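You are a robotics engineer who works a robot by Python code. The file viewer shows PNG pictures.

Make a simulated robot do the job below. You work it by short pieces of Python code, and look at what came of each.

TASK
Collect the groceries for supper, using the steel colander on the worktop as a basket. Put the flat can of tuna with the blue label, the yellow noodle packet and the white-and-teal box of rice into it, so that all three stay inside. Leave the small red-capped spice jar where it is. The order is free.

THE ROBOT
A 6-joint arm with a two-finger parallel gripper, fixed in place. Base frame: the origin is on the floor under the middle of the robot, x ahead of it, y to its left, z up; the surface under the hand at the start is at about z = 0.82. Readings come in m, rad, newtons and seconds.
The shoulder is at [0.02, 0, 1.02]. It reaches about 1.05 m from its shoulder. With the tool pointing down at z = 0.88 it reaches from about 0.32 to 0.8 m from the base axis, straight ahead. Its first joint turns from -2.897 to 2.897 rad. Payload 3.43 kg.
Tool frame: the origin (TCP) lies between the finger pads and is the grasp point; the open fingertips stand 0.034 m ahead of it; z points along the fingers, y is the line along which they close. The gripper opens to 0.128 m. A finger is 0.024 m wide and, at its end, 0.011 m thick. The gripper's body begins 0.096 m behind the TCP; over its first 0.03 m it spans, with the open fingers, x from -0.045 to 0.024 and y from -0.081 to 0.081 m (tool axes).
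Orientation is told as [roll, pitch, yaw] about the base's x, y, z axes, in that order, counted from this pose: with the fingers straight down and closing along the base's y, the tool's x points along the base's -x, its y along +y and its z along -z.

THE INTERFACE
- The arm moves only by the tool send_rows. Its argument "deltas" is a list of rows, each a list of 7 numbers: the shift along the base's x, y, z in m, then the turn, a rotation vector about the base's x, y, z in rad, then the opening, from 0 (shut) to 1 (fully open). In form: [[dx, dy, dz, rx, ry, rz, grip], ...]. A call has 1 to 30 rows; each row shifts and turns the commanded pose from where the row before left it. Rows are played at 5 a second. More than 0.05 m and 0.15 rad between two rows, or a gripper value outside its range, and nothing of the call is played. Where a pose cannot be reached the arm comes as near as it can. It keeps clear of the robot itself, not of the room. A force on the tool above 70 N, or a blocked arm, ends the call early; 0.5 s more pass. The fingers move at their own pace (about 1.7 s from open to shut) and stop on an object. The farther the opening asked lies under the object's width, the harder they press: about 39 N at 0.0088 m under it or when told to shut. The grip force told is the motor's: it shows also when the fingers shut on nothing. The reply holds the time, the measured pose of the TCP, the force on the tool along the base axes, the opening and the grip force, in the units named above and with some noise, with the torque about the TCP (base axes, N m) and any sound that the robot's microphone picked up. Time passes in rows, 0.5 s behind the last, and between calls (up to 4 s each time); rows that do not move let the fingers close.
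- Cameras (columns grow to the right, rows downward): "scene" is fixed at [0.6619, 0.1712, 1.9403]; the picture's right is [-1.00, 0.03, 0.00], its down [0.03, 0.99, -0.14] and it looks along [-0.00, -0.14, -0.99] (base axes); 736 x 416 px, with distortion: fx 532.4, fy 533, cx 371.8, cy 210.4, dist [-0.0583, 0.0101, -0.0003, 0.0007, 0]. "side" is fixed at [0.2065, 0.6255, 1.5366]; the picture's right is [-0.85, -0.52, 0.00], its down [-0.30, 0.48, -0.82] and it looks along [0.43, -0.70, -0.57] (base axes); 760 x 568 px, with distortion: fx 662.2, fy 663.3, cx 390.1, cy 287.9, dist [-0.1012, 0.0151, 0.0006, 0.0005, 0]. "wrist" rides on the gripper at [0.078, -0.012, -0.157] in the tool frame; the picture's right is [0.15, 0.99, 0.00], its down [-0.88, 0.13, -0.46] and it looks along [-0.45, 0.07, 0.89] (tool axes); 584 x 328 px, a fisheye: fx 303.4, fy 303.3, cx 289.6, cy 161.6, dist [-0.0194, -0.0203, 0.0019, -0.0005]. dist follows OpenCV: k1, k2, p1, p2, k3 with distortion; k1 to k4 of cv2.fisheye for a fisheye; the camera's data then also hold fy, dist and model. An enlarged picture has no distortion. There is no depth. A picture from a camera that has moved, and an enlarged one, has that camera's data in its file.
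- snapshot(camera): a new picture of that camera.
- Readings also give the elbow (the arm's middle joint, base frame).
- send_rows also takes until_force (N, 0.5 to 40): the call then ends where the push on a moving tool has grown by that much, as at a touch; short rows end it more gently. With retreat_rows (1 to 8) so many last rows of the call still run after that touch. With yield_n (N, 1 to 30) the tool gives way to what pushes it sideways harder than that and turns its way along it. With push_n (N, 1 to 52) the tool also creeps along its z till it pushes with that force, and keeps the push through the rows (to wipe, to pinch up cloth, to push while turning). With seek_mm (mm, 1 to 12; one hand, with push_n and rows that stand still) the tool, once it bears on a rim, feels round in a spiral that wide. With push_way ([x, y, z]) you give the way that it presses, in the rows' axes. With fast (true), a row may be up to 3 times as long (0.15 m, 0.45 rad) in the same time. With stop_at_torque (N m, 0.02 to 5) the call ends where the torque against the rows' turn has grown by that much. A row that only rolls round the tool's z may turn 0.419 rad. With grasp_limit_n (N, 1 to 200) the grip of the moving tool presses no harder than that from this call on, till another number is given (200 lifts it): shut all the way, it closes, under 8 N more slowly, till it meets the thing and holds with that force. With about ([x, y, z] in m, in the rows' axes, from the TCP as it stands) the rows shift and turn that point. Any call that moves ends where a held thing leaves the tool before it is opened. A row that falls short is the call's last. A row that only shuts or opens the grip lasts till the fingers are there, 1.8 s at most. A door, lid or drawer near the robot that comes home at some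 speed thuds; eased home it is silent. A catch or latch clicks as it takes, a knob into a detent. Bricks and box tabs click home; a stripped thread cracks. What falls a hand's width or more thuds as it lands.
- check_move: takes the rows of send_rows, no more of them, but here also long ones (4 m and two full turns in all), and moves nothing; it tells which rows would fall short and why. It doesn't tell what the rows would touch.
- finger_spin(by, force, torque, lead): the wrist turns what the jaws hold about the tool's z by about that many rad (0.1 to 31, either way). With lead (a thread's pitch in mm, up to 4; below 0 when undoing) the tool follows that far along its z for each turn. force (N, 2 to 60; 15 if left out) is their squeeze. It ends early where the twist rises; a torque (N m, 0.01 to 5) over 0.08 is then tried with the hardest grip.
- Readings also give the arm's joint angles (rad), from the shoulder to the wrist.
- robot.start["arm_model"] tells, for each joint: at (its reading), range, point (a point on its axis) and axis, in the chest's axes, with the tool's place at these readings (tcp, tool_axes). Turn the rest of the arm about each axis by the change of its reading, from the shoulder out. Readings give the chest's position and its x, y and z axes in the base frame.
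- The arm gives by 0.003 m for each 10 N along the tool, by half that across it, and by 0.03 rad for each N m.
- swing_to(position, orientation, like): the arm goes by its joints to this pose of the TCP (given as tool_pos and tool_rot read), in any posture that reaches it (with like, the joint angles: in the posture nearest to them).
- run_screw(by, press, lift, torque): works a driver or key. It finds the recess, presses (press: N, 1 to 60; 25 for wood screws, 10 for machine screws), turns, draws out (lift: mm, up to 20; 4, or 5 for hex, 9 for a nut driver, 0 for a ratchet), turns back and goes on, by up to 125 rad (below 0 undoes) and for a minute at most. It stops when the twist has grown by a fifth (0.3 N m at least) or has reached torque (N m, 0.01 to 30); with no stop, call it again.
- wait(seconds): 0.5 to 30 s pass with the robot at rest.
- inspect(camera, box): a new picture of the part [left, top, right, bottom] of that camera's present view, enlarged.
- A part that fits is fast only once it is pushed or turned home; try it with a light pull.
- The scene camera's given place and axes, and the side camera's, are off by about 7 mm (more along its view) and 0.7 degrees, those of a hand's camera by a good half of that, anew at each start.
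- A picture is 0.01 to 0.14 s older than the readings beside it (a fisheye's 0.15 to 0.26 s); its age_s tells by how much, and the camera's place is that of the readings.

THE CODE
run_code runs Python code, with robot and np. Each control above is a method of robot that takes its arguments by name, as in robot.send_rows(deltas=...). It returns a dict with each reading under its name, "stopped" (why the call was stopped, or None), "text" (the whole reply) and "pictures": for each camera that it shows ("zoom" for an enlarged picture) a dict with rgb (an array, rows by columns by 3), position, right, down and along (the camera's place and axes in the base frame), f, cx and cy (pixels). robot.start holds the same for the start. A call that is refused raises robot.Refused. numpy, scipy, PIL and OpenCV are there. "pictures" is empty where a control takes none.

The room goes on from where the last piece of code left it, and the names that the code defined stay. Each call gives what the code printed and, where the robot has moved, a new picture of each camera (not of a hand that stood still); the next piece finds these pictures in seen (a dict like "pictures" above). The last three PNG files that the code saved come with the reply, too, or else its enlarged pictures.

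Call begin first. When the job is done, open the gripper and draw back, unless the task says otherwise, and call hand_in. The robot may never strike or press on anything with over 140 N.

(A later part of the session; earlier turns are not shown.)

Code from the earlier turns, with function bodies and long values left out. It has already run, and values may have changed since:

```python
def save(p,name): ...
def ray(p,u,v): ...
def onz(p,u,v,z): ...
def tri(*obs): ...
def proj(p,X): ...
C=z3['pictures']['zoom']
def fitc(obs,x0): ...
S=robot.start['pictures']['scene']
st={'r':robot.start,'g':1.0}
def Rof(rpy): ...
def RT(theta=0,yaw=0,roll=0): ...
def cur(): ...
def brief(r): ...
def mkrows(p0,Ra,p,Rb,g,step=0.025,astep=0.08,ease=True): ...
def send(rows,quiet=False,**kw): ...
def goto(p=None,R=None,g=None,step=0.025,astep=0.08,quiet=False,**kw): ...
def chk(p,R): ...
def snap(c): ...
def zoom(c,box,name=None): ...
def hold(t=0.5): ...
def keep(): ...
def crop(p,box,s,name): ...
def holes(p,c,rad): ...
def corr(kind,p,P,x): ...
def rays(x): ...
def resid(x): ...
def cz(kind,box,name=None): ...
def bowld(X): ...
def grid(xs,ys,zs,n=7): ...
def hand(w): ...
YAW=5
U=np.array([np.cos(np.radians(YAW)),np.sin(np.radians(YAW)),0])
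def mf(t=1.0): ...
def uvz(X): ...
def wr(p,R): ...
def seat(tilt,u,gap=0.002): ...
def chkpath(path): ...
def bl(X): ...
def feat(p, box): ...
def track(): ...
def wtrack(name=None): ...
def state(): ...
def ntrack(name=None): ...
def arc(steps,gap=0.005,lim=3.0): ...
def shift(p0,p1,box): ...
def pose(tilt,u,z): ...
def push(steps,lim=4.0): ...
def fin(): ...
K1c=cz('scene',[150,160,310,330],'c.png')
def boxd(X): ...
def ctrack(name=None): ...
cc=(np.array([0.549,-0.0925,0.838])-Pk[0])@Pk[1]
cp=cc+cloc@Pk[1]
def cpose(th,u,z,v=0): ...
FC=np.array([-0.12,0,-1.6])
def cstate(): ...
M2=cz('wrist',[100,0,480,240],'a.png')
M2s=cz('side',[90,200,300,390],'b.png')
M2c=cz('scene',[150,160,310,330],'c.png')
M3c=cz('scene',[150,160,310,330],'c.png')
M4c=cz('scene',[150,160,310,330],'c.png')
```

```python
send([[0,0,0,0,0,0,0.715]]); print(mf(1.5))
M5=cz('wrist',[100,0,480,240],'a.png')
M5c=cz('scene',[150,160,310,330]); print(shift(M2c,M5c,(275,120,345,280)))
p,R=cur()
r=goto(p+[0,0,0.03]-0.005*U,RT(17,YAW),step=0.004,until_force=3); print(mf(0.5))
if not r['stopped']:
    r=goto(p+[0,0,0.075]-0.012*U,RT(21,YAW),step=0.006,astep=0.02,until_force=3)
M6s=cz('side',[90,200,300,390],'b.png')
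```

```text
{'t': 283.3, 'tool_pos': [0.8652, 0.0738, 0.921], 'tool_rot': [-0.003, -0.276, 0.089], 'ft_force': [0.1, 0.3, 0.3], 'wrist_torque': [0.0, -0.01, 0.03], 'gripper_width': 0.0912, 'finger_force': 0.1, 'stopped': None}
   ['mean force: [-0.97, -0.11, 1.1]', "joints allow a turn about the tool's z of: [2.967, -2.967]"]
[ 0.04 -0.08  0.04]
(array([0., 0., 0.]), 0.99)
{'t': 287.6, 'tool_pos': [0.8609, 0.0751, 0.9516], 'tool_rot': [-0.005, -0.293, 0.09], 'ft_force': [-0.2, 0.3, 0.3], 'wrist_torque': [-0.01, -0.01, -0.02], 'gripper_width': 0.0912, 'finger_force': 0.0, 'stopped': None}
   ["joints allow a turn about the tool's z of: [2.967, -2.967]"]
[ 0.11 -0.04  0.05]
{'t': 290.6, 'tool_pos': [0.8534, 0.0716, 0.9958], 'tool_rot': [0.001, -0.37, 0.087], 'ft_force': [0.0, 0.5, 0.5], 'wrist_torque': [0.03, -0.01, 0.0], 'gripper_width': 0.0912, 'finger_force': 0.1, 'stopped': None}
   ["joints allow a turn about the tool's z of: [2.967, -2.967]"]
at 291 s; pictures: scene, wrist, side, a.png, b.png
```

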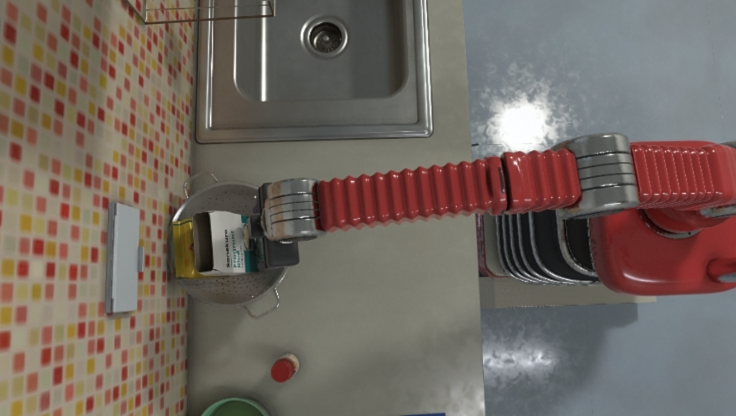

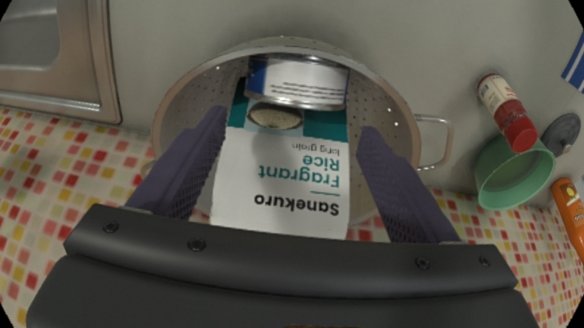

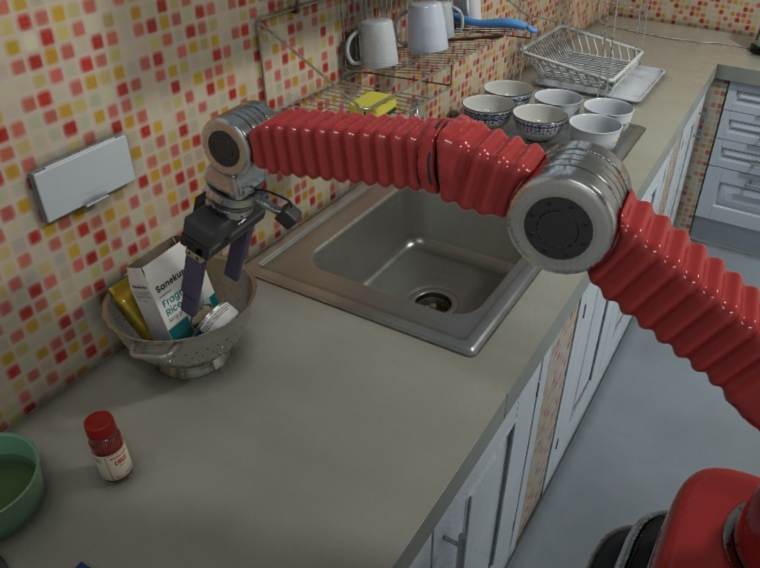

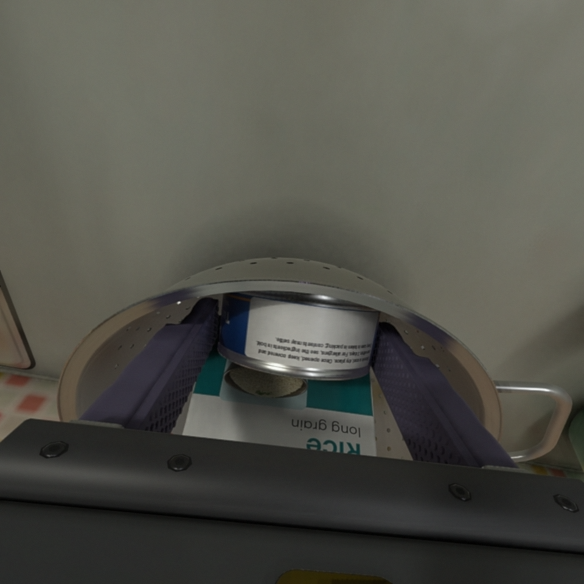

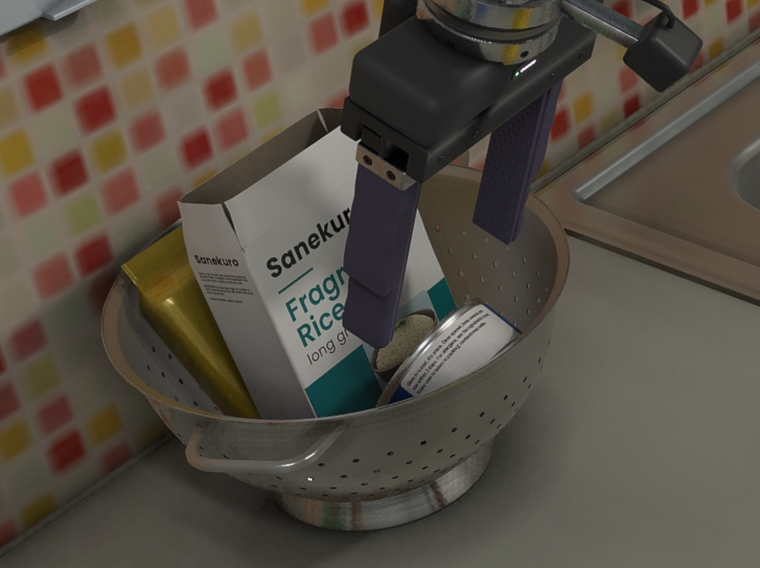

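```python
goto([0.79,0.06,1.06],RT(22,YAW),step=0.015,quiet=True)
goto([0.55,-0.05,1.22],RT(5,0),g=1.0,quiet=True)
goto([0.46,-0.04,1.24],RT(0,0),g=1.0)
Q1=cz('scene',[150,160,310,330]); Q1s=cz('side',[90,210,280,390])
hold(20)
Q2=cz('scene',[150,160,310,330],'a.png'); Q2s=cz('side',[90,210,280,390],'b.png')
print('creep box',shift(Q1,Q2,(275,120,345,280)),'can',shift(Q1,Q2,(430,150,520,260)),'noodles',shift(Q1,Q2,(225,140,280,290)))
print('colander',shift(C,Q2,(400,300,505,390)),shift(C,Q2,(280,18,400,60)))
Sn=snap('scene'); print('jar',shift(S,Sn,(265,348,305,388)))
Q3=cz('scene',[170,130,490,400],'c.png')
```

```text
{'t': 297.9, 'tool_pos': [0.459, -0.0398, 1.2408], 'tool_rot': [-0.003, -0.003, -0.002], 'ft_force': [-1.3, 0.3, 0.0], 'wrist_torque': [0.01, 0.0, -0.04], 'gripper_width': 0.1277, 'finger_force': 0.0, 'stopped': None}
   ["joints allow a turn about the tool's z of: [2.967, -2.793]"]
creep box (array([0., 0., 0.]), 1.0) can (array([0., 0., 0.]), 1.0) noodles (array([0., 0., 0.]), 1.0)
colander (array([0.0053, 0.0029, 0.    ]), 0.92) (array([0.0023, 0.0015, 0.    ]), 0.93)
jar (array([0., 0., 0.]), 0.92)
at 318 s; pictures: scene, wrist, side, a.png, b.png, c.png
```

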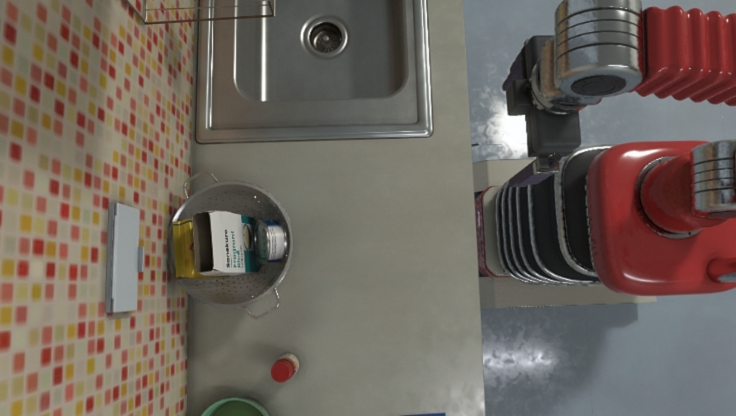

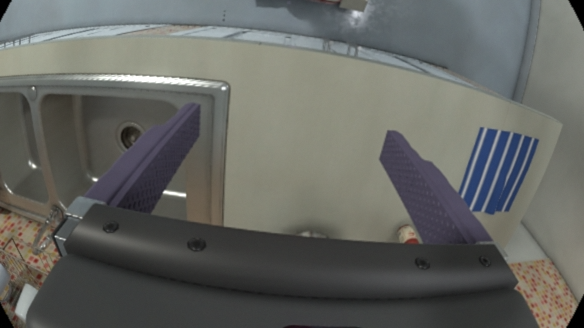

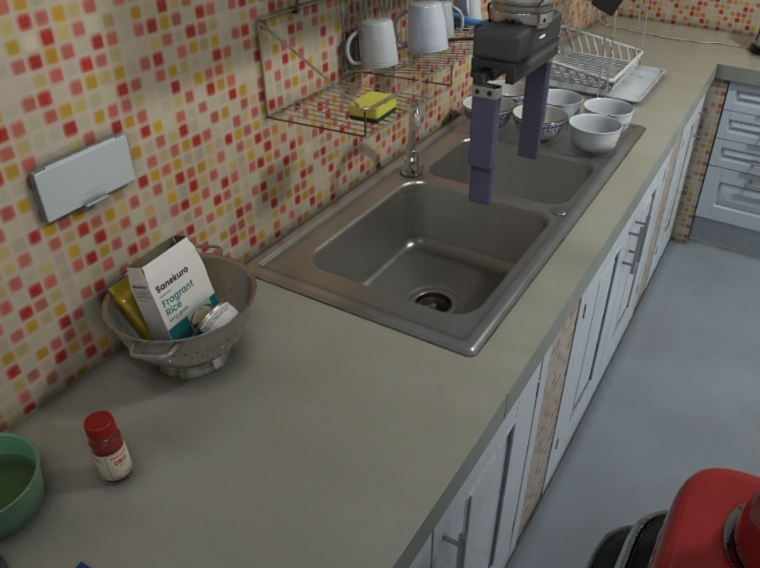

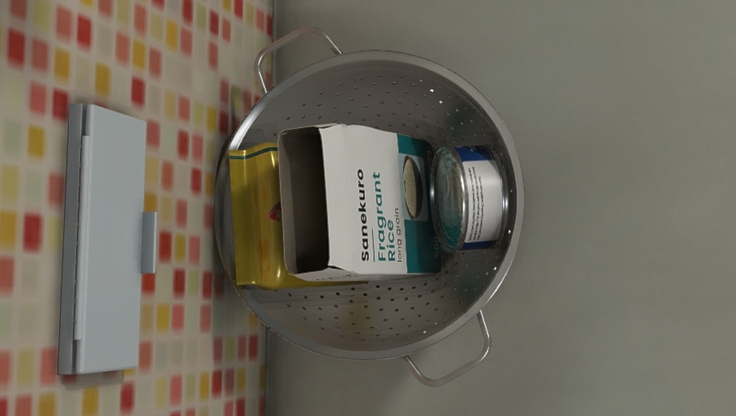

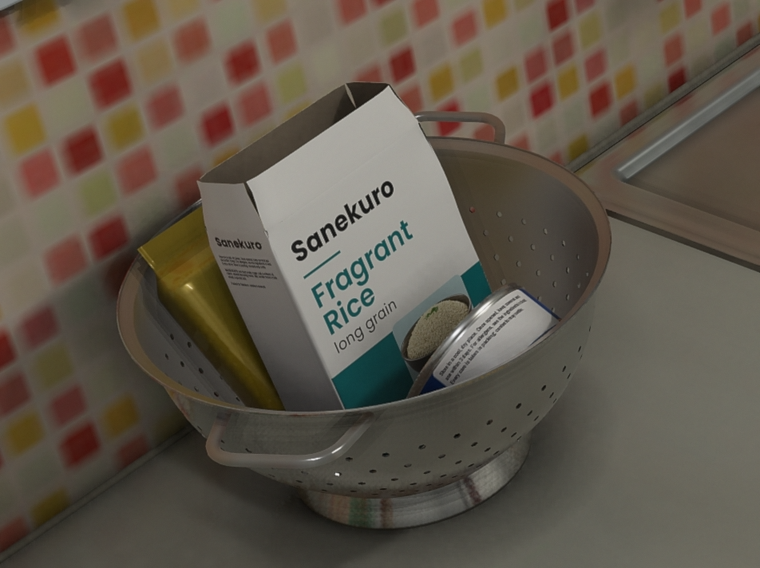

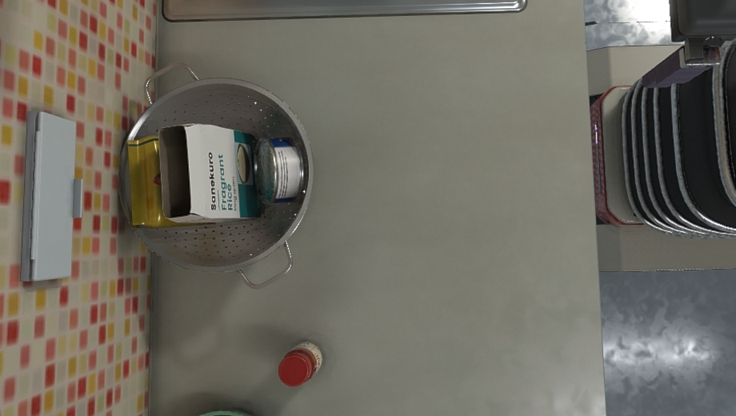

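Request:
hand_in()

```text
Handed in.
```

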